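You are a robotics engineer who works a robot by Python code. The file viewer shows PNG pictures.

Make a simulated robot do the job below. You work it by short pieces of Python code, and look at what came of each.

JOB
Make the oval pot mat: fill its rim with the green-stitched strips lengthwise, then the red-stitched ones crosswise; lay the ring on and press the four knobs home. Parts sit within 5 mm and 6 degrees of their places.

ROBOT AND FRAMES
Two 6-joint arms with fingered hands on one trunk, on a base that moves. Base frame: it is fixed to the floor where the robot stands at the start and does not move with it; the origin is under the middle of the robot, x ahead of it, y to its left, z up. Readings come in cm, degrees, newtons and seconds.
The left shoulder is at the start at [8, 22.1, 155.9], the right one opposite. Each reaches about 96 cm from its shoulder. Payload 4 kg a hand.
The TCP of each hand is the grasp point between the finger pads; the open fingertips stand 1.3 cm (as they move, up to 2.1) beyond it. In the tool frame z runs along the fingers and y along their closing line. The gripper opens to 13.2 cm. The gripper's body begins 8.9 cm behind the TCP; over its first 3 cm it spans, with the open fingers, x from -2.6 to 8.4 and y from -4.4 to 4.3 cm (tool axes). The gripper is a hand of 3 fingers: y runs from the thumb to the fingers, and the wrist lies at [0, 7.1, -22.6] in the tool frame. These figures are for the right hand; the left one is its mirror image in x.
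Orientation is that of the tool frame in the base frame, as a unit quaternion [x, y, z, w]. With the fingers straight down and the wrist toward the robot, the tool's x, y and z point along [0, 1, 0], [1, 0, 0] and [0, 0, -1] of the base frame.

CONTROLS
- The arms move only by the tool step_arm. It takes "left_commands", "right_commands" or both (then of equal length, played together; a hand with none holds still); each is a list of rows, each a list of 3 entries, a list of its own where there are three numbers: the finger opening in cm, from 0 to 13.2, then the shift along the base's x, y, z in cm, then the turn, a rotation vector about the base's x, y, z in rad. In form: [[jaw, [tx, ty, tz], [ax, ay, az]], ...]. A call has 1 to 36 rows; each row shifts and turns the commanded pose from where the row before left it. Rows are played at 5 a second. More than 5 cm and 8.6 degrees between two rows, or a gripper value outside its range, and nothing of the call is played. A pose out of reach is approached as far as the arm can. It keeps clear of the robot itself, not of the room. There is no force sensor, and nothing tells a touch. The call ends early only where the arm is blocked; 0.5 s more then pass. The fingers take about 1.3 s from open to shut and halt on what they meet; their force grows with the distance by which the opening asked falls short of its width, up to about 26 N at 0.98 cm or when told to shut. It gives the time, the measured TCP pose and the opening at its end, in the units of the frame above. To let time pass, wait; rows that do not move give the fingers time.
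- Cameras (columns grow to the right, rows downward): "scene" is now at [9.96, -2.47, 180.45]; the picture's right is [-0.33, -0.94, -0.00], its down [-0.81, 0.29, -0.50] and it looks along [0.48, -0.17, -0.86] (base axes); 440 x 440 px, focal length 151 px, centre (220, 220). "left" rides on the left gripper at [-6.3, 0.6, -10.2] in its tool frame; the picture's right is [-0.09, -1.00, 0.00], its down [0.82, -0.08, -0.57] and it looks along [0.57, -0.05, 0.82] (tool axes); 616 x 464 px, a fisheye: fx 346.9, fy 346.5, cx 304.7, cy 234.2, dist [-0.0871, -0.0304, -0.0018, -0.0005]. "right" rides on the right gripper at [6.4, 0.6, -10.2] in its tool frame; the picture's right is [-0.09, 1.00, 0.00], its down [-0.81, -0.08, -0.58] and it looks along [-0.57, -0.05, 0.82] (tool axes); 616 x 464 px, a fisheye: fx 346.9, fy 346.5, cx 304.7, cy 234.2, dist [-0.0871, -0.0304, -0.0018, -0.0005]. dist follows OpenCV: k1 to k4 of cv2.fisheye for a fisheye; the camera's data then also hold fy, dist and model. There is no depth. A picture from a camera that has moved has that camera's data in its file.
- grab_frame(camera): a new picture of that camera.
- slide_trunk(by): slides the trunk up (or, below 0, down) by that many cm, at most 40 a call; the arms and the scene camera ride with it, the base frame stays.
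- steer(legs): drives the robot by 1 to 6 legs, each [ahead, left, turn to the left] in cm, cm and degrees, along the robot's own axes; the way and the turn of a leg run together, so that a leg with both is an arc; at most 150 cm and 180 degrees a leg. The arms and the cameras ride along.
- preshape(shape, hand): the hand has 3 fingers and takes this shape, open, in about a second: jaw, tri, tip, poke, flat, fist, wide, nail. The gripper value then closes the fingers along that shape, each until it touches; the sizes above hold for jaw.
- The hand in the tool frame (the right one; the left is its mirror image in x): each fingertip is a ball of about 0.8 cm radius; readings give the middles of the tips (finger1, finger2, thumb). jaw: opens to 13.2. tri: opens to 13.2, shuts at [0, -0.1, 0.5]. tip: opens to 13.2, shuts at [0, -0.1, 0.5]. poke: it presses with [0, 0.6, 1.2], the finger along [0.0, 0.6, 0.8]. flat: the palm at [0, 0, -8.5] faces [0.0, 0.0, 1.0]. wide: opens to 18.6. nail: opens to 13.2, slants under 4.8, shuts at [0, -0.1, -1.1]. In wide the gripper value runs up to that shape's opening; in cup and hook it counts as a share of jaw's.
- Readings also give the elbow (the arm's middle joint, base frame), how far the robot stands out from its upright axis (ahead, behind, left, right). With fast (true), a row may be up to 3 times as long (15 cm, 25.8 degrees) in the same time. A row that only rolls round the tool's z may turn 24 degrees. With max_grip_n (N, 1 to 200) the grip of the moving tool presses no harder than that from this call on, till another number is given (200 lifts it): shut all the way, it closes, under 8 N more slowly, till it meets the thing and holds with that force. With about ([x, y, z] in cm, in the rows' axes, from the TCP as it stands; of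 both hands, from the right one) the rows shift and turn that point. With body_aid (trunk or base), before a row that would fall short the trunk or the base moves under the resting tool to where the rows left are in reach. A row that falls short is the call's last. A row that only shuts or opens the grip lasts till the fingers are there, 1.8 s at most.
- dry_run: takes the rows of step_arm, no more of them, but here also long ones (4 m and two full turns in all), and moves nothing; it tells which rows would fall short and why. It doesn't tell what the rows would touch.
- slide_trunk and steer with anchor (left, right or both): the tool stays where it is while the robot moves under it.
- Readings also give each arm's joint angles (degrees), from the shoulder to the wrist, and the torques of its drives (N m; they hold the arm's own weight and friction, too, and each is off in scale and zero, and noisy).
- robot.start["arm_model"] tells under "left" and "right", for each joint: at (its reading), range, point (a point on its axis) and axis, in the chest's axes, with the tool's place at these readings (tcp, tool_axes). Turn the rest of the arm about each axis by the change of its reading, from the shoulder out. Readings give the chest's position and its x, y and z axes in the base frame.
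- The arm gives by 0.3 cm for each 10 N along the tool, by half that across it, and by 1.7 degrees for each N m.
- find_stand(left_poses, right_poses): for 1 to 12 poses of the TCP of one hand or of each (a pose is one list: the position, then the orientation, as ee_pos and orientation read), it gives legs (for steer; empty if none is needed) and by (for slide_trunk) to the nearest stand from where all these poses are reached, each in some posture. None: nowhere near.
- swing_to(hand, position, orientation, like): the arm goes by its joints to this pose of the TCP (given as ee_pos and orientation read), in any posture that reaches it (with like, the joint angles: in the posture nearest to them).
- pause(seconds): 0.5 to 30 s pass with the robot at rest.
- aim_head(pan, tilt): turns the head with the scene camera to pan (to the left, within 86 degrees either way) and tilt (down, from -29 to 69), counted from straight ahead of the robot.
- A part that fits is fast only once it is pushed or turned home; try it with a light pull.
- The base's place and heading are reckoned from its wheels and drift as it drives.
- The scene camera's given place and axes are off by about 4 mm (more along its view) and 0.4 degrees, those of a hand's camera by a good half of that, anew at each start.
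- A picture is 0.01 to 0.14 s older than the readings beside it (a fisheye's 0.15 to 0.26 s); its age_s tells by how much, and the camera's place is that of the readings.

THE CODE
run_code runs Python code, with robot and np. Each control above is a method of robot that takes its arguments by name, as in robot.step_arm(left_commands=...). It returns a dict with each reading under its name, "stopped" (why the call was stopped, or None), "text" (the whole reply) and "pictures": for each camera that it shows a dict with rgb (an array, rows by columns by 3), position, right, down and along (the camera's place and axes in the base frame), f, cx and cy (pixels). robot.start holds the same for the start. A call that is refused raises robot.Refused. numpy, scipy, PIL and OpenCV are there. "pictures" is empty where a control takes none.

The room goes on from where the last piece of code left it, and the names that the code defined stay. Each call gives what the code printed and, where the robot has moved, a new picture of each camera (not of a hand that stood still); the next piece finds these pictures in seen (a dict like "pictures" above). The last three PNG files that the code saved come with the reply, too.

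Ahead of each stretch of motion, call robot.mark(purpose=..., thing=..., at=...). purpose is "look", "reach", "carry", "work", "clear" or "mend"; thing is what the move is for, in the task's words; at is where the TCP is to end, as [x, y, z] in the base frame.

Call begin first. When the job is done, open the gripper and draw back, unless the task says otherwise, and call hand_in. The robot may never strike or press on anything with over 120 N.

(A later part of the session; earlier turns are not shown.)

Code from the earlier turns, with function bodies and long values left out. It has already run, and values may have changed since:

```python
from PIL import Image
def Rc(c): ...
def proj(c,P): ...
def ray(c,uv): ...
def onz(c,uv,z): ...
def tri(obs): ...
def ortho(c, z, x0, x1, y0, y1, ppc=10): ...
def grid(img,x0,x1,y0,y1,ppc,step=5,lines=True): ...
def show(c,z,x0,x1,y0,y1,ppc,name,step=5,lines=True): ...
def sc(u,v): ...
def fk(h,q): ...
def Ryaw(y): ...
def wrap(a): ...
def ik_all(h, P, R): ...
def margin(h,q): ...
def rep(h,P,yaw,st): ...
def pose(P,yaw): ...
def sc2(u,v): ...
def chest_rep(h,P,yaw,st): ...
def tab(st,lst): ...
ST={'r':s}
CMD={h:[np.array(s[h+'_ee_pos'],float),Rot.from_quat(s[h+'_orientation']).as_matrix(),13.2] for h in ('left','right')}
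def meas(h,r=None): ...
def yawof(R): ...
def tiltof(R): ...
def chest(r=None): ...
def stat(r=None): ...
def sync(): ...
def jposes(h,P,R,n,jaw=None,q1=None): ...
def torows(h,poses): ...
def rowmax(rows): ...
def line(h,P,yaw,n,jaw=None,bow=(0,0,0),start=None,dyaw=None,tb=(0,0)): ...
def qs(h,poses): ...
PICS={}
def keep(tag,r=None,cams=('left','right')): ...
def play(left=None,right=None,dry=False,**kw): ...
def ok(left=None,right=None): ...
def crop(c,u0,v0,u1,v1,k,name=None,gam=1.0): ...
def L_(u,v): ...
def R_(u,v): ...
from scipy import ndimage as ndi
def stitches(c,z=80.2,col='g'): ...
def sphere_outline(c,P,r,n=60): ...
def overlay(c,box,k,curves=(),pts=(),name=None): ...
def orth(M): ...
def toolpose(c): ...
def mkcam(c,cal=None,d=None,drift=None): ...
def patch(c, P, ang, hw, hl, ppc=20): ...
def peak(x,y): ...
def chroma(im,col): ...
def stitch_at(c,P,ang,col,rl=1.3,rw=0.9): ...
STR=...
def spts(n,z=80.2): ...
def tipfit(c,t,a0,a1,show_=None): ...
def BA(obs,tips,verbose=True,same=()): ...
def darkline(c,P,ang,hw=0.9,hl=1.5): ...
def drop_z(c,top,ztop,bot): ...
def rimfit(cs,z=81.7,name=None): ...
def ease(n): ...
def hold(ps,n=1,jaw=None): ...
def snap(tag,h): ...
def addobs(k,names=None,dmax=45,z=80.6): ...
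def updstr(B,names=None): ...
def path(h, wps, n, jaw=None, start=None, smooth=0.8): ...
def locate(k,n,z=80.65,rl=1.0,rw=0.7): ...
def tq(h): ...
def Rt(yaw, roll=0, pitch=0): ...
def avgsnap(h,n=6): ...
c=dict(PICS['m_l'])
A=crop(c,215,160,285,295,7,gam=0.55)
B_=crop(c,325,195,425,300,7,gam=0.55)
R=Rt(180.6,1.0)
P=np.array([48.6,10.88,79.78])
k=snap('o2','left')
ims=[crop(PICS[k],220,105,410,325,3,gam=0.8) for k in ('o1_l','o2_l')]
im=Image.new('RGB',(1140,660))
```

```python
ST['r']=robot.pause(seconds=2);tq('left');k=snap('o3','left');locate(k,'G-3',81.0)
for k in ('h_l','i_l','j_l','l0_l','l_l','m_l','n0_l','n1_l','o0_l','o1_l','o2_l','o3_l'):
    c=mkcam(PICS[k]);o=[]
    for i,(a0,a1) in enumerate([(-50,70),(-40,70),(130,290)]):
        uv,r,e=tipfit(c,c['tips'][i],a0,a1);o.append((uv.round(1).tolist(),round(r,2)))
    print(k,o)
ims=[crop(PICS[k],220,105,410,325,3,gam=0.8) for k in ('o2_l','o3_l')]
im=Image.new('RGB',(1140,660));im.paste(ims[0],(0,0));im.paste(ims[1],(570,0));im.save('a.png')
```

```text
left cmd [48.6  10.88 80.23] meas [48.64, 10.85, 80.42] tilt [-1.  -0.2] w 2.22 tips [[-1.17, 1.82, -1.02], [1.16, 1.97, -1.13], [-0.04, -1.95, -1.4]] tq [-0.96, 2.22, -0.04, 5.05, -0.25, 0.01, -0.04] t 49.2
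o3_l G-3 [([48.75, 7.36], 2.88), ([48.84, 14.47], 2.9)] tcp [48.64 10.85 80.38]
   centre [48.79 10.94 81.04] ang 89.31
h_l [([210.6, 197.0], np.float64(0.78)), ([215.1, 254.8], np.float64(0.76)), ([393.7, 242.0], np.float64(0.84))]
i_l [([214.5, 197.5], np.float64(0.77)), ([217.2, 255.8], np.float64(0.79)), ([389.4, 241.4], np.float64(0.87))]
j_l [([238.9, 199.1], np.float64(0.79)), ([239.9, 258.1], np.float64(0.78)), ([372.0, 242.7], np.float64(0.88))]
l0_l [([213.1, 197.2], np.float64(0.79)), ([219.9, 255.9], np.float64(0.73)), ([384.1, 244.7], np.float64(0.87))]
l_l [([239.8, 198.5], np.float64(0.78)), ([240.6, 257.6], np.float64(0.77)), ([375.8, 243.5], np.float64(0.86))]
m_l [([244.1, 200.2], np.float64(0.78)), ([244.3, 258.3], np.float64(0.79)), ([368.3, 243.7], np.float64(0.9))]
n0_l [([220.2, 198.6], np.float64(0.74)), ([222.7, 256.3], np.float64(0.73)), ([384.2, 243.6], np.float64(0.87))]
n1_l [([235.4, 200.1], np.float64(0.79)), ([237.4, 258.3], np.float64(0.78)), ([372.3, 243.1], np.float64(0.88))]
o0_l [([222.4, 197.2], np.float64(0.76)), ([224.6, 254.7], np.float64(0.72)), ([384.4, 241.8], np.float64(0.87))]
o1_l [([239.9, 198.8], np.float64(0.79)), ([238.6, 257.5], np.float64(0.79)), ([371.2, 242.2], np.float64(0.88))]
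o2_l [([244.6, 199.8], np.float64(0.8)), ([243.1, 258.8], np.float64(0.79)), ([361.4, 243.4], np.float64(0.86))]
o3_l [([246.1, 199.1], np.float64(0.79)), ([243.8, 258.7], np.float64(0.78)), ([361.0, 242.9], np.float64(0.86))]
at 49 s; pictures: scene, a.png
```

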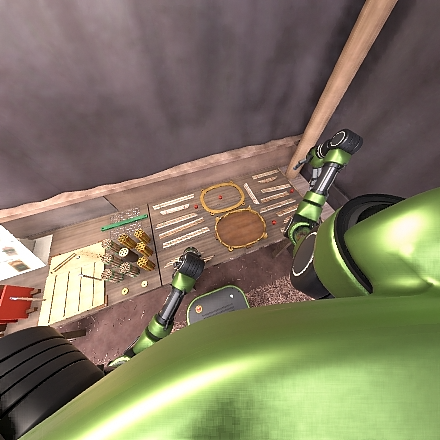

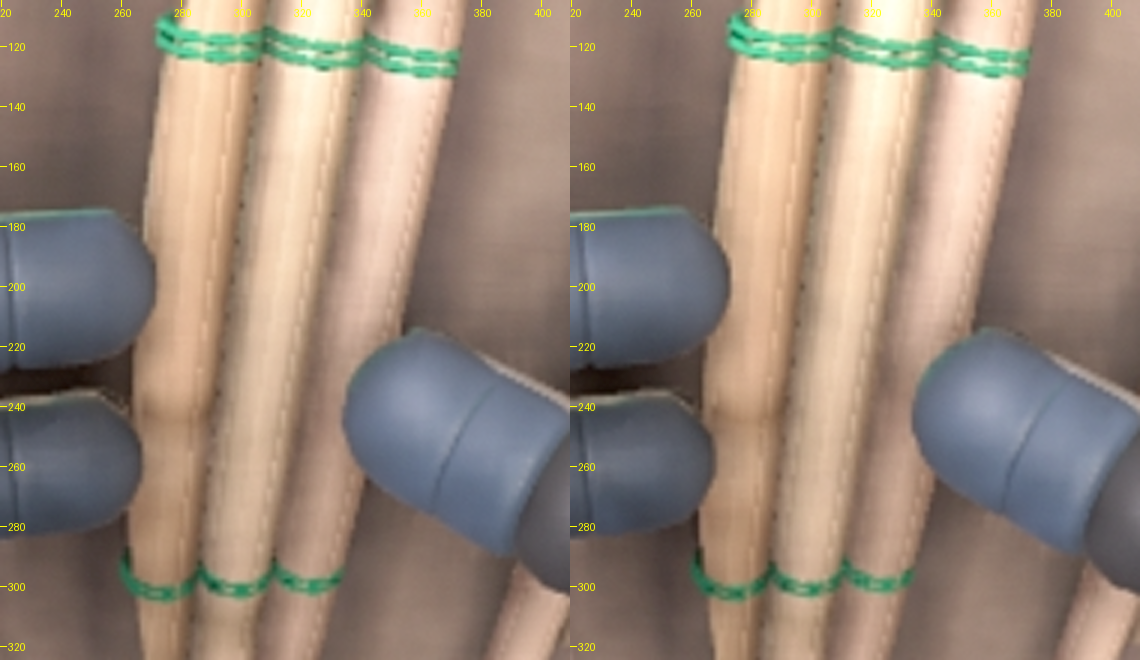

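```python
def apexes(k,n,z=80.8):
    # image position of the stitch on top of each of the three canes, both stitches
    c=mkcam(PICS[k]);out=[]
    for P in spts(n,z):
        r=stitch_at(c,P,STR[n][2],STR[n][4],1.0,0.7)
        if r is None: out.append(None);continue
        im,l,w,valid,e,nn=patch(c,r[0],STR[n][2],1.8,0.8,40);ch=chroma(im,STR[n][4]);ch=ch-np.median(ch,0);row=[]
        for w0 in (-1,0,1):
            pl=ch[:,np.abs(w-w0*r[1]/3)<0.15].mean(1);m=np.clip(pl-0.3*pl.max(),0,9);row.append(r[0]+e*(m*l).sum()/m.sum()+nn*w0*r[1]/3)
        out.append(row)
    return c,out
for k in ('i_l','j_l','l0_l','l_l','m_l','n0_l','n1_l','n2_l','o0_l','o1_l','o2_l','o3_l'):
    c,o=apexes(k,'G-3');hs=[]
    for j in range(3):
        L=np.linalg.norm(o[0][j]-o[1][j]);hs.append(c['position'][2]-(c['position'][2]-80.8)*7.09/L-c['tcp'][2])
    r=stitch_at(c,spts('G+3',80.74)[0],91.7,'g');
    print(k,'cane tops over TCP (thumb side, mid, finger side)',np.round(hs,2),'tcp',c['tcp'].round(2),'G+3',None if r is None else (r[0]-c['position']).round(2))
```

```text
i_l cane tops over TCP (thumb side, mid, finger side) [0.71 0.68 0.68] tcp [48.36 10.84 79.87] G+3 [ 5.88 -4.82 -9.22]
j_l cane tops over TCP (thumb side, mid, finger side) [1.03 1.05 1.05] tcp [48.46 10.83 79.8 ] G+3 [ 6.09 -5.05 -9.15]
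l0_l cane tops over TCP (thumb side, mid, finger side) [1.11 1.11 1.11] tcp [48.75 10.73 79.69] G+3 [ 5.71 -4.94 -9.03]
l_l cane tops over TCP (thumb side, mid, finger side) [1.05 1.04 1.06] tcp [48.75 10.86 79.77] G+3 [ 5.64 -4.93 -9.11]
m_l cane tops over TCP (thumb side, mid, finger side) [0.44 0.71 0.98] tcp [48.53 10.78 80.46] G+3 [ 5.81 -5.02 -9.81]
n0_l cane tops over TCP (thumb side, mid, finger side) [0.93 0.94 0.94] tcp [48.75 10.77 79.88] G+3 [ 5.4  -4.95 -9.21]
n1_l cane tops over TCP (thumb side, mid, finger side) [0.99 0.98 0.99] tcp [48.71 10.64 79.83] G+3 [ 5.36 -4.9  -9.15]
n2_l cane tops over TCP (thumb side, mid, finger side) [0.12 0.11 0.12] tcp [48.55 10.78 80.77] G+3 [  5.41  -5.03 -10.1 ]
o0_l cane tops over TCP (thumb side, mid, finger side) [0.91 0.92 0.93] tcp [48.65 10.79 79.91] G+3 [ 5.76 -5.03 -9.24]
o1_l cane tops over TCP (thumb side, mid, finger side) [0.98 0.99 0.98] tcp [48.61 10.8  79.86] G+3 [ 5.78 -5.08 -9.18]
o2_l cane tops over TCP (thumb side, mid, finger side) [0.53 0.73 0.95] tcp [48.64 10.85 80.36] G+3 [ 5.75 -5.07 -9.68]
o3_l cane tops over TCP (thumb side, mid, finger side) [0.52 0.72 0.92] tcp [48.64 10.85 80.38] G+3 [ 5.76 -5.07 -9.7 ]
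at 49 s; pictures: none, as the robot has not moved
```

```python
def tops(k,n,z=80.8):
    c,o=apexes(k,n,z)
    if o[0] is None or o[1] is None: print(k,'stitches not both seen');return
    hs=[c['position'][2]-(c['position'][2]-z)*STR[n][3]/np.linalg.norm(o[0][j]-o[1][j])-c['tcp'][2] for j in range(3)]
    print(k,'tops over TCP',np.round(hs,2),'tcp',c['tcp'].round(2))
robot.mark(purpose='mend',thing='near green-stitched end strip',at=[48.7,10.9,80.1])
R=Rt(180.2,-0.8);P=np.array([48.66,10.9,80.11])
play([(np.array([48.62,10.88,80.2]),Rt(180.4,0),3.3),(P,R,3.3),(P,R,3.3)]);tq('left');k=snap('p0','left');tops(k,'G-3')
play([(P,R,0)]*2,max_grip_n=8);tq('left');k=snap('p1','left');tops(k,'G-3')
robot.mark(purpose='carry',thing='near green-stitched end strip',at=[54,-19,82])
play([(P+[0,0,z],R,0) for z in (0.15,0.3,0.5,0.5)]);tq('left');k=snap('p2','left');tops(k,'G-3',81.1)
ims=[crop(PICS[k],220,105,410,325,3,gam=0.8) for k in ('p1_l','p2_l')]
im=Image.new('RGB',(1140,660));im.paste(ims[0],(0,0));im.paste(ims[1],(570,0));im.save('a.png')
```

```text
left cmd [48.66 10.9  80.11] meas [48.68, 10.97, 80.01] tilt [0.6 0. ] w 3.25 tips [[-1.12, 2.4, -1.11], [1.2, 2.42, -1.07], [-0.02, -2.46, -1.29]] tq [-1.2, 2.79, 0.37, 6.69, -0.26, 0.29, -0.01] t 50.3
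p0_l tops over TCP [0.76 0.77 0.77] tcp [48.59 10.89 80.09]
left cmd [48.66 10.9  80.11] meas [48.59, 10.81, 80.27] tilt [0.6 0. ] w 2.29 tips [[-1.19, 1.85, -1.17], [1.19, 1.86, -1.17], [-0.02, -1.91, -1.3]] tq [-1.31, 2.65, 0.91, 5.68, -0.14, 0.15, 0.11] t 51.5
p1_l tops over TCP [0.68 0.69 0.67] tcp [48.54 10.82 80.29]
left cmd [48.66 10.9  80.61] meas [48.61, 10.82, 80.5] tilt [0.7 0.1] w 2.07 tips [[-1.29, 1.82, -1.11], [1.25, 1.75, -1.12], [0.01, -1.82, -1.3]] tq [-1.38, 2.19, 0.61, 5.65, -0.18, 0.13, 0.0] t 52.8
p2_l tops over TCP [0.26 0.32 0.43] tcp [48.63 10.77 80.5 ]
at 53 s; pictures: scene, a.png
```

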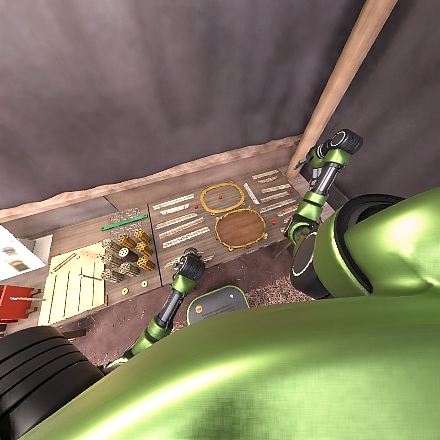

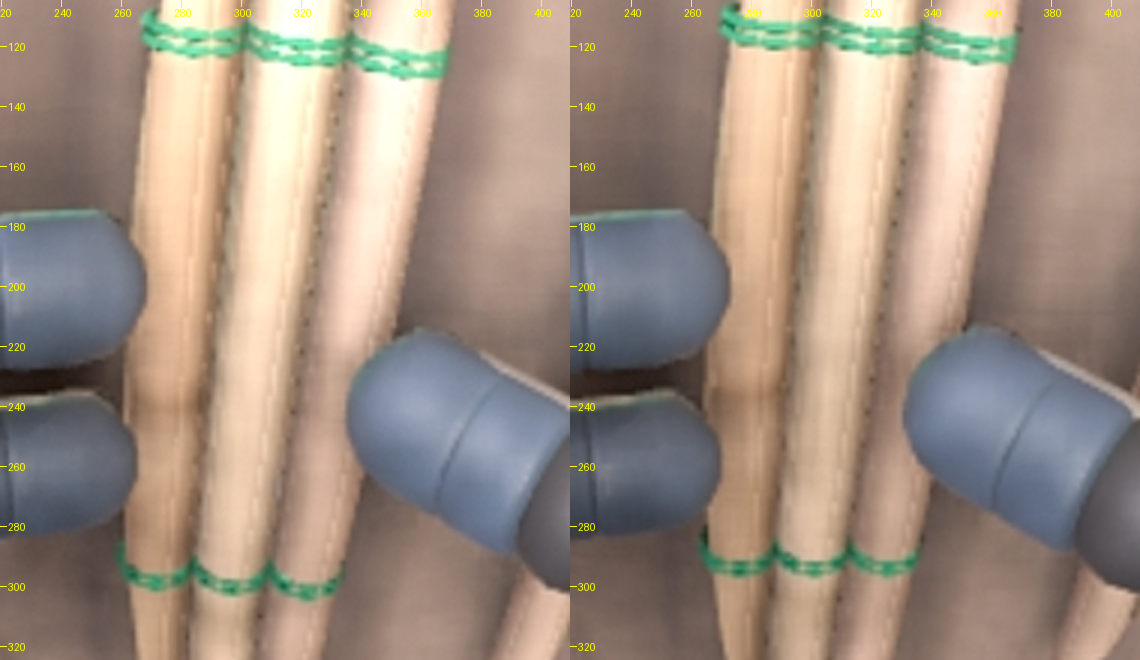

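```python
robot.mark(purpose='mend',thing='near green-stitched end strip',at=[48.6,10.9,79.9])
R=Rt(180.0,0.5);P=np.array([48.62,10.9,79.88])
play([(np.array([48.64,10.9,80.55]),Rt(180.1,0),3.4),(P+[0,0,.25],R,3.4),(P,R,3.4),(P,R,3.4)]);tq('left');k=snap('q0','left');tops(k,'G-3')
play([(P,R,0)]*2,max_grip_n=2.5);tq('left');k=snap('q1','left');tops(k,'G-3')
robot.mark(purpose='carry',thing='near green-stitched end strip',at=[54,-19,82])
play([(P+[0,0,z],R,0) for z in (0.3,0.9)],max_grip_n=1.5);tq('left');k=snap('q2','left');tops(k,'G-3',81.2)
ims=[crop(PICS[k],220,105,410,325,3,gam=0.8) for k in ('q1_l','q2_l')]
im=Image.new('RGB',(1140,660));im.paste(ims[0],(0,0));im.paste(ims[1],(570,0));im.save('a.png')
```

```text
left cmd [48.62 10.9  79.88] meas [48.52, 10.91, 79.91] tilt [-0.3 -0.2] w 3.46 tips [[-1.21, 2.49, -1.06], [1.2, 2.47, -1.11], [0.04, -2.52, -1.15]] tq [-1.71, 2.5, 0.14, 5.63, -0.25, 0.08, -0.06] t 54.2
q0_l tops over TCP [0.99 0.97 0.99] tcp [48.51 10.88 79.85]
left cmd [48.62 10.9  79.88] meas [48.52, 10.91, 79.95] tilt [-0.2 -0.1] w 2.63 tips [[-1.22, 2.1, -1.15], [1.26, 2.1, -0.97], [0.0, -2.29, -1.2]] tq [-0.59, 2.85, 0.32, 5.0, -0.05, 0.1, -0.07] t 55.0
q1_l tops over TCP [0.92 0.92 0.93] tcp [48.51 10.88 79.89]
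left cmd [48.62 10.9  80.78] meas [48.64, 10.94, 80.77] tilt [-0.4 -0.1] w 2.35 tips [[-1.23, 1.97, -1.1], [1.2, 1.91, -1.1], [-0.01, -2.02, -1.18]] tq [-1.77, 2.5, 0.31, 6.56, -0.32, 0.13, 0.0] t 56.0
q2_l tops over TCP [0.13 0.12 0.12] tcp [48.57 10.89 80.77]
at 56 s; pictures: scene, a.png
```

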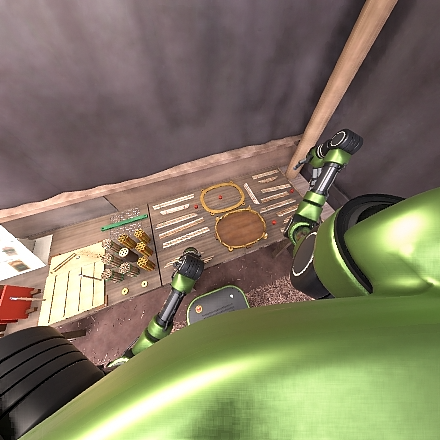

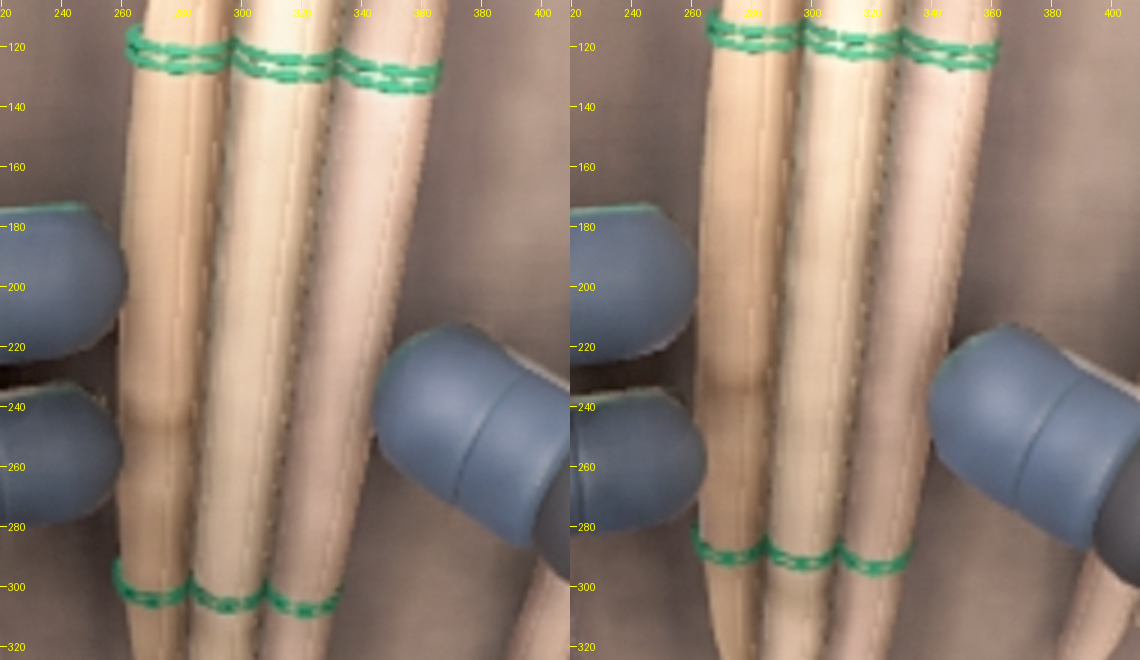

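```python
m,an=locate('q2_l','G-3',80.74)
robot.mark(purpose='mend',thing='near green-stitched end strip',at=[48.4,10.9,80.0])
R=Rt(an+90,8.0);P=np.array([m[0]-0.12,10.9,79.95])
play([(P+[0.1,0,0.85],Rt(an+90,3),3.6),(P+[0,0,.55],Rt(an+90,7),3.6),(P+[0,0,.2],R,3.6),(P,R,3.6),(P,R,3.6)]);tq('left');k=snap('r0','left');tops(k,'G-3')
play([(P,R,0)]*2,max_grip_n=8);tq('left');k=snap('r1','left');tops(k,'G-3')
robot.mark(purpose='carry',thing='near green-stitched end strip',at=[54,-19,82])
play([(P+[0,0,z],R,0) for z in (0.15,0.35,0.65,0.65)]);tq('left');k=snap('r2','left');tops(k,'G-3',81.1)
ims=[crop(PICS[k],220,105,410,325,3,gam=0.8) for k in ('r1_l','r2_l')]
im=Image.new('RGB',(1140,660));im.paste(ims[0],(0,0));im.paste(ims[1],(570,0));im.save('a.png')
```

```text
q2_l G-3 [([48.64, 7.22], 3.01), ([48.58, 14.36], 3.03)] tcp [48.57 10.89 80.77]
   centre [48.61 10.84 80.82] ang 90.48
left cmd [48.49 10.9  79.95] meas [48.44, 10.93, 80.19] tilt [-7.9 -0.2] w 3.59 tips [[-1.13, 2.58, -1.08], [1.17, 2.6, -1.08], [-0.04, -2.58, -1.32]] tq [-2.2, 2.2, 0.48, 5.35, 0.29, -0.06, 0.04] t 57.6
r0_l tops over TCP [0.67 0.67 0.66] tcp [48.47 10.92 80.21]
left cmd [48.49 10.9  79.95] meas [48.57, 10.97, 79.98] tilt [-8.2 -0.1] w 2.53 tips [[-1.26, 1.97, -1.1], [1.23, 1.99, -1.09], [-0.03, -2.13, -1.4]] tq [-1.15, 2.53, 0.36, 5.02, -0.07, -0.31, -0.09] t 58.8
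r1_l tops over TCP [0.76 0.76 0.76] tcp [48.47 10.91 80.06]
left cmd [48.49 10.9  80.6 ] meas [48.3, 10.97, 80.56] tilt [-8.2 -0.1] w 2.1 tips [[-1.13, 1.81, -1.11], [1.17, 1.77, -1.11], [0.01, -1.89, -1.32]] tq [-1.45, 4.59, 0.94, 5.83, -0.13, 0.09, 0.0] t 60.0
r2_l tops over TCP [0.32 0.45 0.59] tcp [48.25 10.9  80.61]
at 60 s; pictures: scene, left, a.png
```

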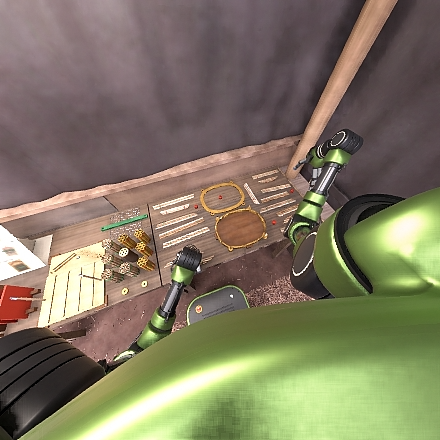

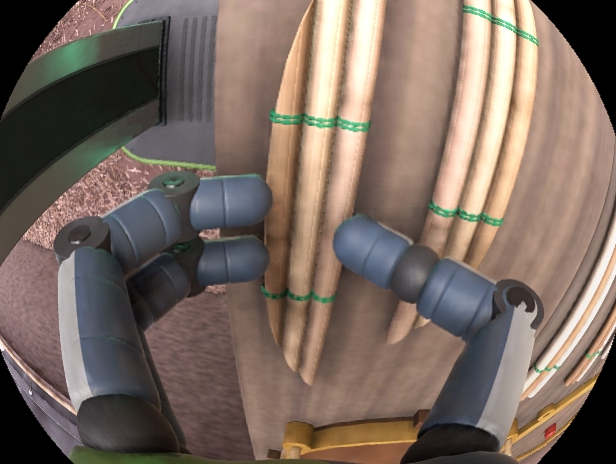

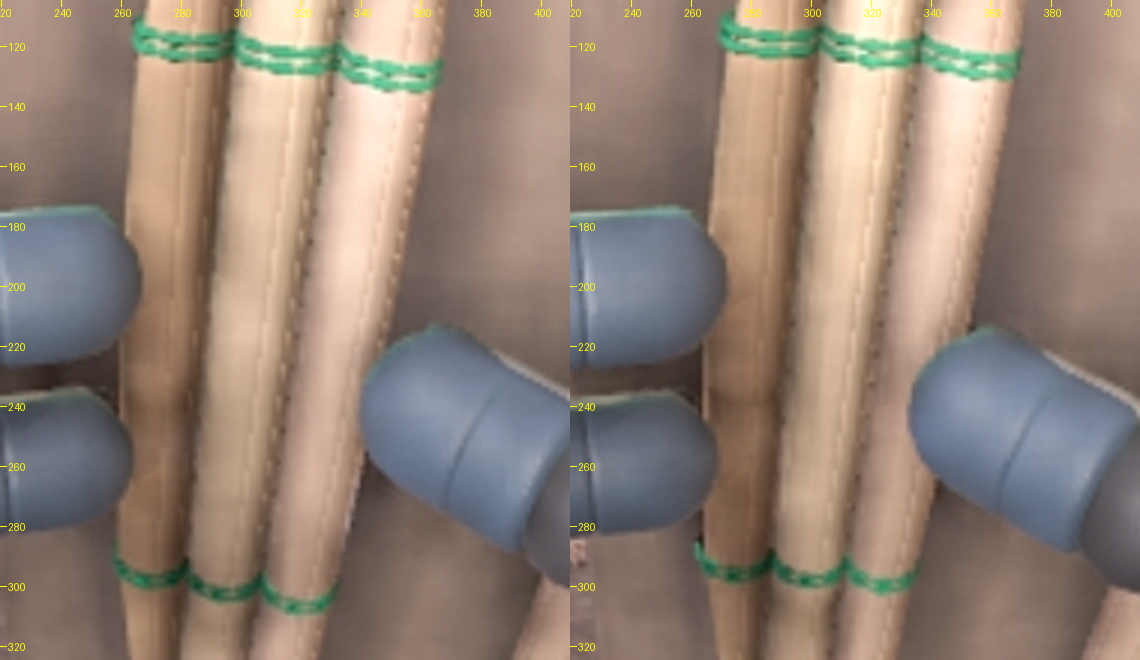

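```python
save=list(STR['G-3'])
STR['G-3'][:3]=[48.4,10.7,90.5]
for k in ('e_l','f_l'): tops(k,'G-3')
STR['G-3']=save
def tip3d(k):
    c=mkcam(PICS[k]);out=[]
    for i,(a0,a1,x) in enumerate([(-50,70,-1.2),(-40,70,1.2),(130,290,0)]):
        uv,r,e=tipfit(c,c['tips'][i],a0,a1);d=c['R'].T@ray(c,uv);o=c['R'].T@(c['position']-c['tcp']);P=o+d*(x-o[0])/d[0];out.append(P[1:].round(2).tolist())
    return out
for k in ('d_l','e_l','f_l','h_l','i_l','l0_l','l_l','o0_l','o1_l','o2_l','p0_l','p1_l','p2_l','q0_l','q1_l','q2_l','r0_l','r1_l','r2_l'):
    print(k,tip3d(k),[t[1:] for t in PICS[k]['tips']])
# left hand as seen from the right camera
k=snap('r2','right');c=mkcam(PICS[k]);c['rgb']=avgsnap('right',8);uv=proj(c,meas('left')[0]);print(uv)
crop(c,int(uv[0])-45,int(uv[1])-25,int(uv[0])+45,464,10,'a.png',gam=0.7)
crop(PICS['e_l'],60,130,560,400,2,'b.png',gam=0.7)
```

```text
e_l tops over TCP [-0.58 -0.61 -0.59] tcp [48.71 13.63 81.36]
f_l tops over TCP [-0.65 -0.62 -0.63] tcp [48.43 10.65 81.49]
d_l [[2.88, 0.43], [2.93, 0.6], [-2.93, 0.41]] [[2.99, 0.55], [2.9, 0.53], [-2.93, 0.43]]
e_l [[2.52, 0.27], [2.59, 0.51], [-2.8, 0.41]] [[2.68, 0.48], [2.7, 0.45], [-2.79, 0.39]]
f_l [[2.14, 0.37], [2.09, 0.58], [-2.33, 0.45]] [[2.06, 0.46], [2.13, 0.51], [-2.34, 0.35]]
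h_l [[2.89, -1.21], [2.92, -1.02], [-3.04, -1.12]] [[2.82, -1.15], [2.77, -1.02], [-2.95, -1.18]]
i_l [[2.76, -1.23], [2.83, -1.06], [-2.88, -1.11]] [[2.82, -1.15], [2.77, -1.02], [-2.89, -1.19]]
l0_l [[2.8, -1.22], [2.74, -1.05], [-2.66, -1.32]] [[2.79, -1.11], [2.8, -1.02], [-2.71, -1.26]]
l_l [[1.98, -1.19], [2.01, -1.05], [-2.38, -1.29]] [[2.01, -1.07], [1.95, -1.13], [-2.26, -1.5]]
o0_l [[2.52, -1.18], [2.58, -0.97], [-2.7, -1.16]] [[2.6, -0.99], [2.65, -1.03], [-2.7, -1.15]]
o1_l [[1.98, -1.21], [2.08, -1.05], [-2.23, -1.23]] [[2.01, -1.07], [1.98, -1.17], [-2.17, -1.41]]
o2_l [[1.83, -1.25], [1.91, -1.1], [-1.89, -1.34]] [[1.82, -1.02], [1.97, -1.13], [-1.92, -1.39]]
p0_l [[2.16, -1.24], [2.34, -1.07], [-2.31, -1.27]] [[2.4, -1.11], [2.42, -1.07], [-2.46, -1.29]]
p1_l [[1.92, -1.28], [1.95, -1.13], [-1.93, -1.32]] [[1.85, -1.17], [1.86, -1.17], [-1.91, -1.3]]
p2_l [[1.8, -1.25], [1.79, -1.09], [-1.8, -1.27]] [[1.82, -1.11], [1.75, -1.12], [-1.82, -1.3]]
q0_l [[2.52, -1.25], [2.36, -1.04], [-2.57, -1.21]] [[2.49, -1.06], [2.47, -1.11], [-2.52, -1.15]]
q1_l [[2.11, -1.17], [2.13, -0.99], [-2.22, -1.15]] [[2.1, -1.15], [2.1, -0.97], [-2.29, -1.2]]
q2_l [[2.08, -1.25], [1.96, -1.05], [-2.05, -1.22]] [[1.97, -1.1], [1.91, -1.1], [-2.02, -1.18]]
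r0_l [[2.55, -1.18], [2.6, -0.99], [-2.61, -1.21]] [[2.58, -1.08], [2.6, -1.08], [-2.58, -1.32]]
r1_l [[1.97, -1.22], [1.99, -1.04], [-2.09, -1.26]] [[1.97, -1.1], [1.99, -1.09], [-2.13, -1.4]]
r2_l [[1.8, -1.23], [1.79, -1.07], [-1.86, -1.3]] [[1.81, -1.11], [1.77, -1.11], [-1.89, -1.32]]
[406.85972079 403.86417882]
at 60 s; pictures: a.png, b.png
```

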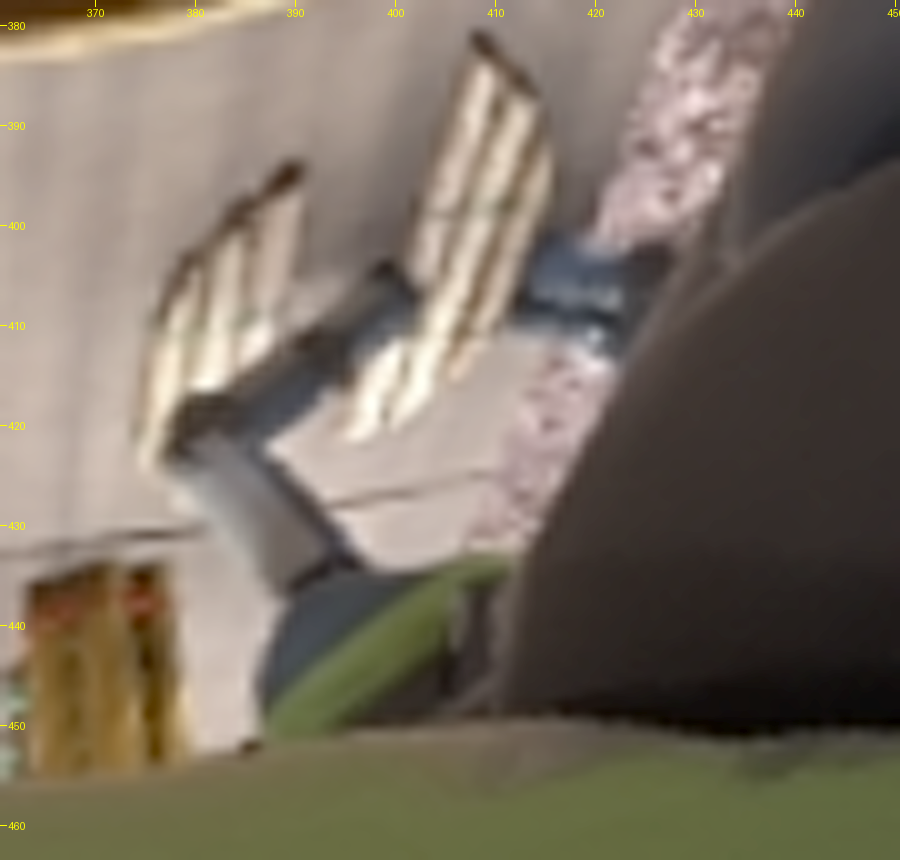

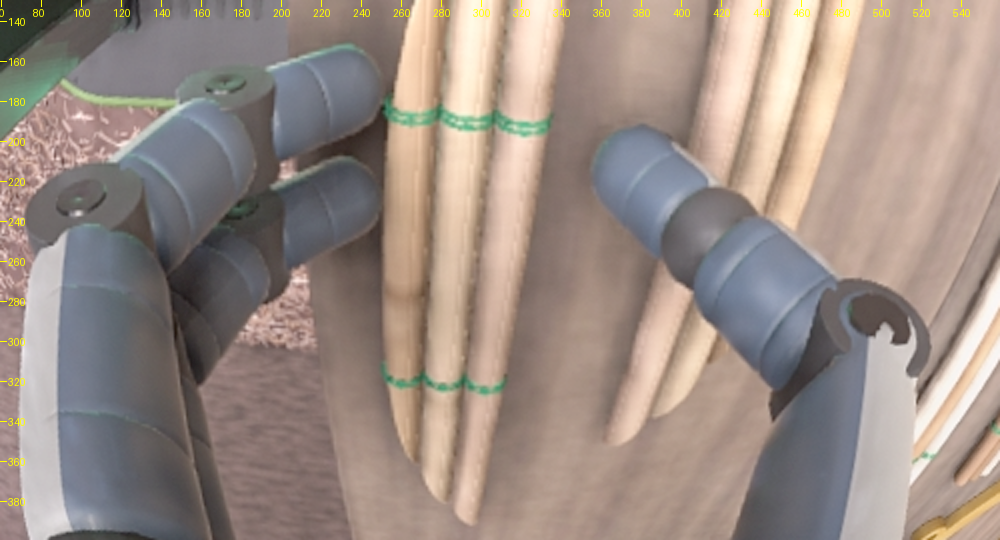

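```python
def apex_direct(c,P,ang,col,offs=(-1,0,1)):
    im,l,w,valid,e,nn=patch(c,P,ang,1.8,0.9,40);ch=chroma(im,col);ch=np.where(valid,ch,np.nan);ch=np.nan_to_num(ch-np.nanmedian(ch,0));row=[]
    for w0 in offs:
        pl=ch[:,np.abs(w-w0)<0.15].mean(1);m=np.clip(pl-0.3*pl.max(),0,9);row.append(P+e*(m*l).sum()/m.sum()+nn*w0)
    return row
import warnings;warnings.simplefilter('ignore')
for k in ('j_l','l0_l','l_l','m_l','n1_l','n2_l','o1_l','o2_l','o3_l','p1_l','p2_l','q2_l','r1_l','r2_l'):
    c=mkcam(PICS[k]);o=[apex_direct(c,P,STR['G+3'][2],'g',(1,0)) for P in spts('G+3',80.8)]
    h3=np.mean([c['position'][2]-(c['position'][2]-80.8)*7.09/np.linalg.norm(o[0][j]-o[1][j])-c['tcp'][2] for j in range(2)])
    c,o=apexes(k,'G-3');hs=np.array([c['position'][2]-(c['position'][2]-80.8)*7.09/np.linalg.norm(o[0][j]-o[1][j])-c['tcp'][2] for j in range(3)])
    print(k,(hs-h3).round(3),'tilt %.1f'%np.degrees((hs[2]-hs[0])/2))
```

```text
j_l [0.002 0.022 0.016] tilt 0.4
l0_l [0.049 0.046 0.047] tilt -0.1
l_l [0.012 0.003 0.024] tilt 0.3
m_l [0.071 0.337 0.605] tilt 15.3
n1_l [0.052 0.035 0.045] tilt -0.2
n2_l [0.024 0.016 0.024] tilt 0.0
o1_l [0.028 0.033 0.031] tilt 0.1
o2_l [0.065 0.265 0.481] tilt 11.9
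o3_l [0.064 0.266 0.473] tilt 11.7
p1_l [0.038 0.048 0.034] tilt -0.1
p2_l [0.044 0.11  0.222] tilt 5.1
q2_l [0.035 0.026 0.032] tilt -0.1
r1_l [0.03  0.03  0.032] tilt 0.1
r2_l [0.052 0.176 0.323] tilt 7.8
at 60 s; pictures: none, as the robot has not moved
```

```python
robot.mark(purpose='mend',thing='near green-stitched end strip',at=[48.6,10.9,81.45])
P=np.array([48.55,10.9,80.6])
play([(P,Rt(180.4,6),3.6),(P+[0,0,.5],Rt(180.4,4),3.6),(P+[0,0,1.8],Rt(180.4,1),3.6),(P+[0,0,3.0],Rt(180.4,0),3.6)],max_grip_n=10)
ST['r']=robot.preshape(shape='jaw',hand='left');CMD['left'][2]=13.2
k=snap('t0','left');m,an=locate(k,'G-3',80.74)
R=Rt(an+90,0);P=np.array([m[0]-0.05,m[1],81.5])
play([(P+[0,0,2.1],R,4.0),(P+[0,0,2.1],R,4.0)]+[(P+[0,0,z],R,4.0) for z in (1.7,1.0,0.4,0.1,0,0)]);tq('left');k=snap('t1','left');tops(k,'G-3');locate(k,'G-3',80.74)
```

```text
t0_l G-3 [([48.62, 7.29], 3.07), ([48.57, 14.37], 3.06)] tcp [48.4  10.89 83.58]
   centre [48.6  10.81 80.71] ang 90.40
left cmd [48.55 10.81 81.5 ] meas [48.61, 10.79, 81.52] tilt [-0.2 -0. ] w 4.07 tips [[-1.19, 2.88, 0.49], [1.23, 2.79, 0.49], [0.03, -2.95, 0.44]] tq [-0.93, 2.34, 0.81, 6.63, -0.42, 0.27, 0.01] t 65.5
t1_l tops over TCP [-0.8  -0.79 -0.81] tcp [48.54 10.73 81.51]
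t1_l G-3 [([48.64, 7.36], 2.99), ([48.61, 14.38], 3.0)] tcp [48.54 10.73 81.51]
   centre [48.63 10.81 80.64] ang 90.21
at 66 s; pictures: scene, left
```

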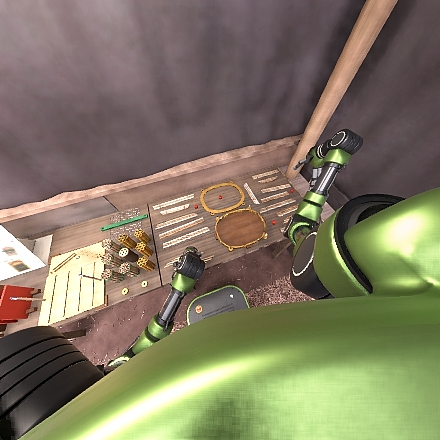

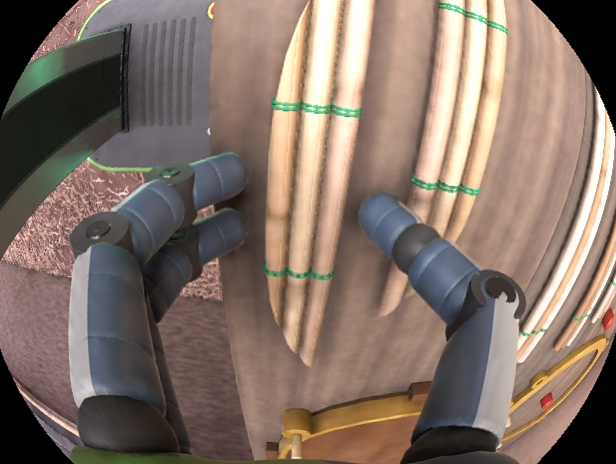

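```python
P=CMD['left'][0]+[0.03,0,-0.2]
play([(P,R,4.0),(P,R,0),(P,R,0),(P,R,0)],max_grip_n=12);tq('left');k=snap('t2','left');tops(k,'G-3');print(tip3d(k))
robot.mark(purpose='carry',thing='near green-stitched end strip',at=[54,-19,82])
play([(P+[0,0,z],R,0) for z in (0.15,0.35,0.7,0.7)]);tq('left');k=snap('t3','left');tops(k,'G-3',81.1);print(tip3d(k))
ims=[crop(PICS[k],220,85,410,305,3,gam=0.8) for k in ('t2_l','t3_l')]
im=Image.new('RGB',(1140,660));im.paste(ims[0],(0,0));im.paste(ims[1],(570,0));im.save('a.png')
```

```text
left cmd [48.58 10.81 81.3 ] meas [48.54, 10.79, 81.38] tilt [ 0.  -0.2] w 2.78 tips [[-1.27, 2.0, 0.44], [1.18, 1.99, 0.55], [-0.01, -2.04, 0.33]] tq [-1.0, 1.84, 0.39, 5.04, -0.18, -0.02, -0.09] t 67.0
t2_l tops over TCP [-0.57 -0.55 -0.56] tcp [48.51 10.77 81.38]
[[2.02, 0.34], [2.07, 0.52], [-2.17, 0.33]]
left cmd [48.58 10.81 82.  ] meas [48.48, 10.82, 81.96] tilt [ 0.  -0.2] w 2.27 tips [[-1.26, 1.72, 0.43], [1.23, 1.77, 0.49], [-0.01, -1.73, 0.24]] tq [-1.27, 1.55, 0.45, 5.17, -0.33, -0.02, -0.03] t 68.4
t3_l tops over TCP [-1.18 -0.91 -0.72] tcp [48.45 10.79 81.97]
[[1.79, 0.32], [1.79, 0.54], [-1.63, 0.3]]
at 68 s; pictures: scene, left, a.png
```

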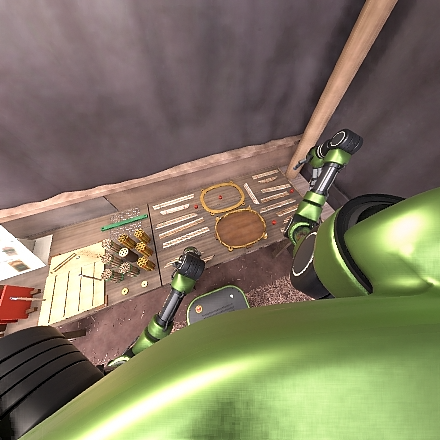

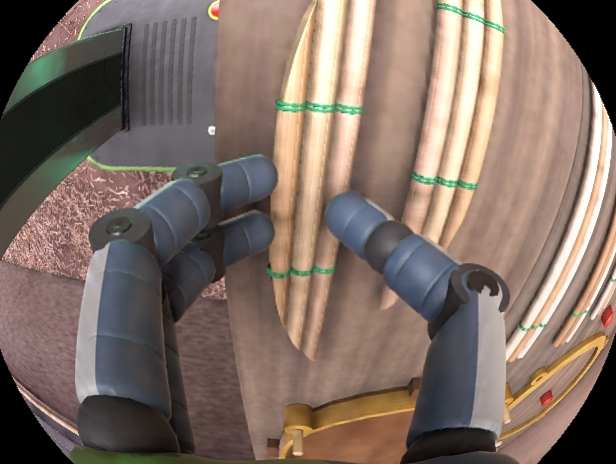

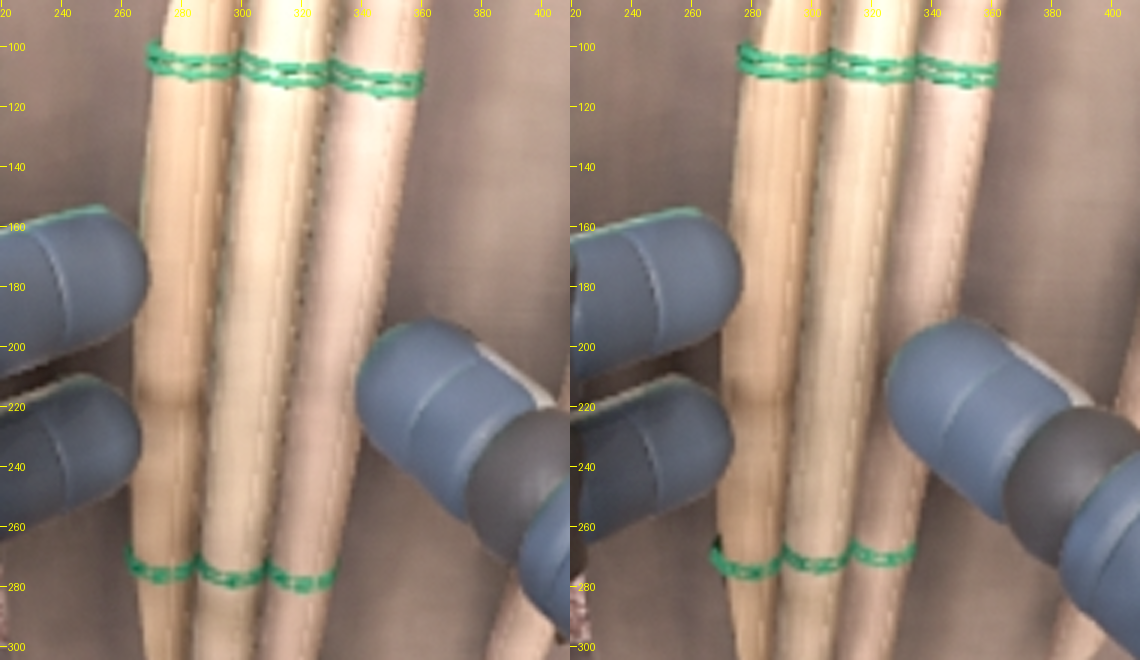

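```python
def edge_pts(k,P0,ang,ls,hw=1.2,sign=None):
    c=mkcam(PICS[k]);out=[]
    a=np.radians(ang)
    for l0 in ls:
        P=np.array([P0[0]+l0*np.cos(a),P0[1]+l0*np.sin(a),80.0]);im,l,w,valid,e,n=patch(c,P,ang,hw+.3,1.0,40)
        if valid.mean()<0.99: continue
        g=np.linalg.norm(np.gradient(ndi.gaussian_filter1d(im.mean(0),2,axis=0),axis=0),axis=1);m=np.abs(w)<hw
        x,v=peak(w[m],g[m]);out.append((P+x*n)[:2].round(2).tolist())
    return out
print('near',edge_pts('d_l',(45.0,20),-89,[0,3,16,19,22]),edge_pts('t0_l',(45.0,17),-89,[0,2,13,16,19]),edge_pts('c_l',(44.8,26),-89,[0,5,10,20,25,30]))
print('near R',edge_pts('c_r',(46.3,-60),91,[0,3,6,9]))
print('right',edge_pts('b_r',(50,-66.5),1,[0,5,10,15,20]),edge_pts('c_r',(80,-66),1,[0,5,10,15]))
print('far',edge_pts('c_l',(96.8,28),-89,[0,5,10,15,20]),edge_pts('b_l',(96.8,28),-89,[0,3,6]),edge_pts('c_r',(98.7,-64),91,[0,5,10,15]))
A=grid(ortho(mkcam(PICS['b_r']),80,44,104,-82,-50,12),44,104,-82,-50,12,lines=False);A2=grid(ortho(mkcam(PICS['c_r']),80,44,104,-82,-50,12),44,104,-82,-50,12,lines=False);A3=grid(ortho(mkcam(PICS['c_s']) if 0 else PICS['c_s'],80,44,104,-82,-50,12),44,104,-82,-50,12,lines=False)
im=Image.new('RGB',(384*3,720));im.paste(A,(0,0));im.paste(A2,(384,0));im.paste(A3,(768,0));im.save('a.png')
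G=[('left',(48.6,10.8,81.4),180),('left',(46.4,1,81.4),260),('left',(43.6,1.5,81),260),('left',(43.6,1.5,87),260),('left',(43.6,10,81),260),('left',(54,15.7,81.4),182),('left',(71.5,12.7,81.4),186),('left',(77.6,14.8,81.4),183),
   ('left',(53,-16,82),181),('left',(66.5,-16,82),181),('left',(70,-16,82),181),('left',(60,-16,88),181)]
for st in [(16,1,149,0),(16,2,146,0),(14,3,146,0)]: tab(st,G)
```

```text
near [[43.98, 19.98], [44.82, 17.0], [45.1, 4.0], [45.25, 1.0], [45.3, -2.0]] [[44.8, 17.0], [44.84, 15.0], [45.09, 4.0], [45.19, 1.0], [45.25, -2.0]] [[44.53, 26.0], [44.67, 21.0], [44.81, 16.0], [45.06, 6.0], [44.1, 0.98], [44.85, -4.0]]
near R [[46.8, -59.99], [46.5, -57.0], [46.49, -54.0], [46.61, -50.99]]
right [[50.01, -67.25], [55.01, -67.13], [60.01, -66.79], [65.01, -66.66], [70.0, -66.53]] [[80.01, -66.34], [85.01, -66.29], [90.0, -66.13], [95.0, -65.98]]
far [[97.17, 28.01], [97.3, 23.01], [97.43, 18.01], [97.57, 13.01], [97.7, 8.01]] [[97.1, 28.01], [97.19, 25.01], [97.25, 22.01]] [[99.62, -63.98], [99.51, -58.99], [99.37, -53.99], [99.24, -48.99]]
(16, 1, 149, 0)
   left (48.6, 10.8, 81.4) 180 [ -35  -23  104  -28  -50 -133] L50.1 m39
   left (46.4, 1, 81.4) 260 [ -53   -2   85  -30 -111  -51] L57.9 m4
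   left (43.6, 1.5, 81) 260 [ -57   -5   88  -28 -112  -47] L57.0 m3
   left (43.6, 1.5, 87) 260 [ -57   -6   99  -31 -121  -53] L52.3 m-6
   left (43.6, 10, 81) 260 [ -47  -15   97  -32 -106  -56] L53.2 m9
   left (54, 15.7, 81.4) 182 [ -18  -19  101  -18  -46 -151] L51.4 m21
   left (71.5, 12.7, 81.4) 186 [ -15    8   74  -19  -46 -150] L61.9 m22
   left (77.6, 14.8, 81.4) 183 [ -11   18   61  -14  -40 -159] L65.7 m13
   left (53, -16, 82) 181 [ -60   13   69  -38  -65 -107] L63.5 m47
   left (66.5, -16, 82) 181 [ -48   29   44  -38  -51 -112] L69.4 m42
   left (70, -16, 82) 181 [ -45   37   29  -41  -45 -110] L71.3 m27
   left (60, -16, 88) 181 [ -53   17   72  -34  -68 -119] L62.4 m47
(16, 2, 146, 0)
   left (48.6, 10.8, 81.4) 180 [ -37  -24  109  -28  -56 -134] L47.7 m38
   left (46.4, 1, 81.4) 260 [ -54   -1   90  -31 -116  -53] L56.1 m-1
   left (43.6, 1.5, 81) 260 [ -58   -4   92  -29 -117  -49] L55.1 m-2
   left (43.6, 1.5, 87) 260 [ -58   -5  103  -32 -126  -55] L50.7 m-11
   left (43.6, 10, 81) 260 [ -48  -15  102  -33 -112  -57] L51.1 m3
   left (54, 15.7, 81.4) 182 [ -21  -20  107  -19  -51 -150] L48.9 m22
   left (71.5, 12.7, 81.4) 186 [ -17    8   80  -19  -51 -150] L60.0 m22
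   left (77.6, 14.8, 81.4) 183 [ -12   16   68  -13  -46 -159] L63.8 m13
   left (53, -16, 82) 181 [ -61   13   73  -37  -70 -110] L62.1 m45
   left (66.5, -16, 82) 181 [ -48   28   50  -36  -56 -116] L68.1 m48
   left (70, -16, 82) 181 [ -46   35   40  -37  -51 -116] L70.0 m38
   left (60, -16, 88) 181 [ -54   18   76  -33  -72 -121] L61.3 m43
(14, 3, 146, 0)
   left (48.6, 10.8, 81.4) 180 [ -36  -20  107  -27  -56 -135] L48.8 m37
   left (46.4, 1, 81.4) 260 [ -53    2   86  -31 -115  -54] L57.5 m0
   left (43.6, 1.5, 81) 260 [ -56   -1   89  -30 -116  -51] L56.4 m-1
   left (43.6, 1.5, 87) 260 [ -56   -2  100  -33 -124  -57] L52.0 m-9
   left (43.6, 10, 81) 260 [ -47  -11   99  -33 -111  -59] L52.3 m4
   left (54, 15.7, 81.4) 182 [ -21  -16  104  -19  -52 -150] L50.1 m22
   left (71.5, 12.7, 81.4) 186 [ -17   11   75  -19  -50 -149] L61.6 m23
   left (77.6, 14.8, 81.4) 183 [ -12   21   62  -14  -44 -158] L65.5 m14
   left (53, -16, 82) 181 [ -59   16   69  -37  -68 -111] L63.5 m47
   left (66.5, -16, 82) 181 [ -47   34   41  -37  -53 -114] L69.8 m39
   left (70, -16, 82) 181 [ -45   43   24  -41  -45 -110] L71.7 m22
   left (60, -16, 88) 181 [ -53   22   71  -33  -70 -121] L62.9 m45
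at 68 s; pictures: a.png
```

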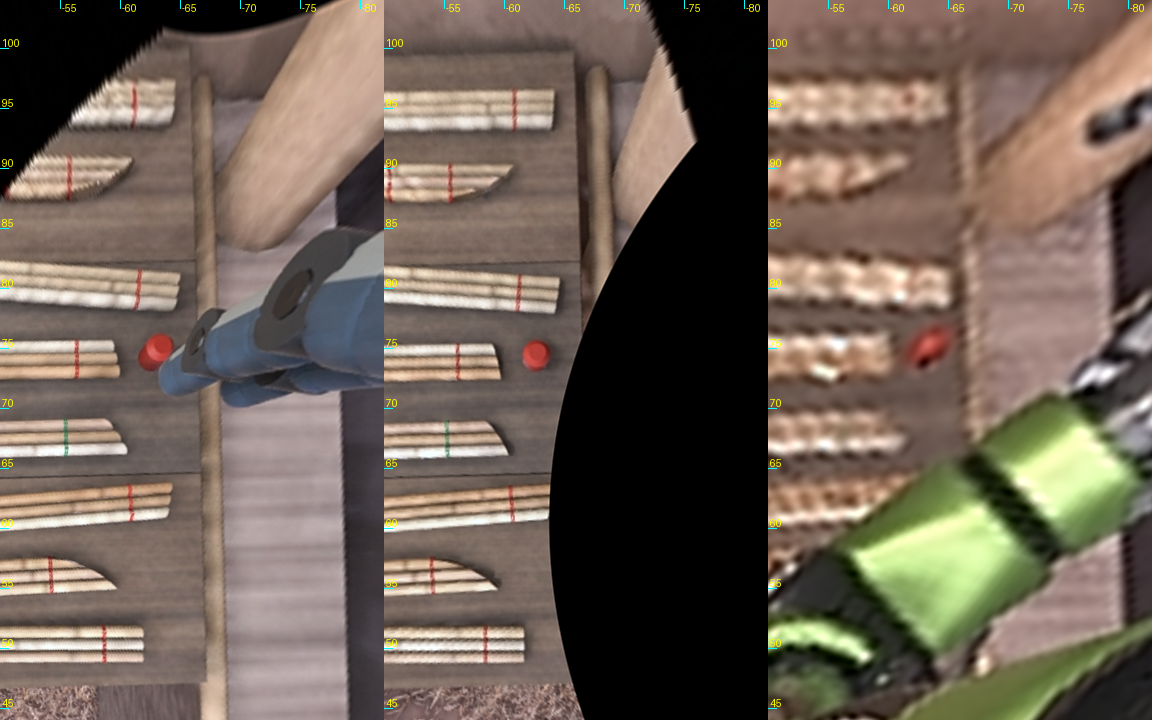

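```python
robot.mark(purpose='mend',thing='near green-stitched end strip',at=[48.6,10.8,83.3])
P=CMD['left'][0].copy()
play([(P+[0,0,-0.1],R,4.0),(P+[0,0,0.3],R,4.0),(P+[0,0,1.3],R,4.0)],max_grip_n=5)
ST['r']=robot.slide_trunk(by=15,anchor='left');stat()
ST['r']=robot.steer(legs=[[0.5,-7.3,0]],anchor='left');stat()
CUR=2
print(robot.dry_run(left_commands=[[4.0,[0,0,0],[0,0,0]]])['text']);print(CMD['left'][0])
k=snap('u','left');k2=snap('u','right');locate(k,'G-3',80.74,1.5,1.2);locate(k,'G+3',80.74,1.5,1.2)
print(edge_pts(k,(45.0,17),-89,[0,2,13,16,19]))
```

```text
left [48.55 10.85 83.23] yaw -179.7 tilt [-0.2 -0. ] w 4.14 q [-47.9, -18.5, 0.0, 104.4, -33.3, -61.2, -121.6]
right [ 66.11 -53.92 118.03] yaw -179.8 tilt [-0.2 -0.1] w 13.18 q [48.5, 35.4, 0.0, 97.2, 29.4, -101.9, 145.5]
t 72.5 chest [16.43, 7.52, 148.92] base [16.01, 8.32, -0.0] stopped None
left [48.36 10.74 83.2 ] yaw -179.8 tilt [-0.2 -0. ] w 4.14 q [-35.0, -26.4, 0.0, 109.7, -28.1, -52.4, -133.2]
right [ 66.38 -61.31 118.14] yaw 179.9 tilt [-0.3  0. ] w 13.18 q [48.5, 35.4, 0.0, 97.2, 29.3, -101.9, 145.5]
t 74.8 chest [16.87, 0.32, 148.81] base [16.39, 0.19, -0.1] stopped None
every row is in reach
left fingertips at the last pose, as now bent (base frame): [[45.7, 11.9, 82.7], [45.7, 9.5, 82.7], [51.4, 10.7, 82.8]]
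[48.57652391 10.81497837 83.3       ]
u_l G-3 [([48.53, 7.36], 3.07), ([48.5, 14.45], 3.03)] tcp [48.34 10.7  83.21]
   centre [48.52 10.9  80.73] ang 90.29
u_l G+3 [([53.77, 12.19], 3.11), None] tcp [48.34 10.7  83.21]
[[44.15, 16.99], [44.68, 14.99], [44.91, 4.0], [45.03, 1.0], [45.12, -2.0]]
at 75 s; pictures: scene, right, left
```

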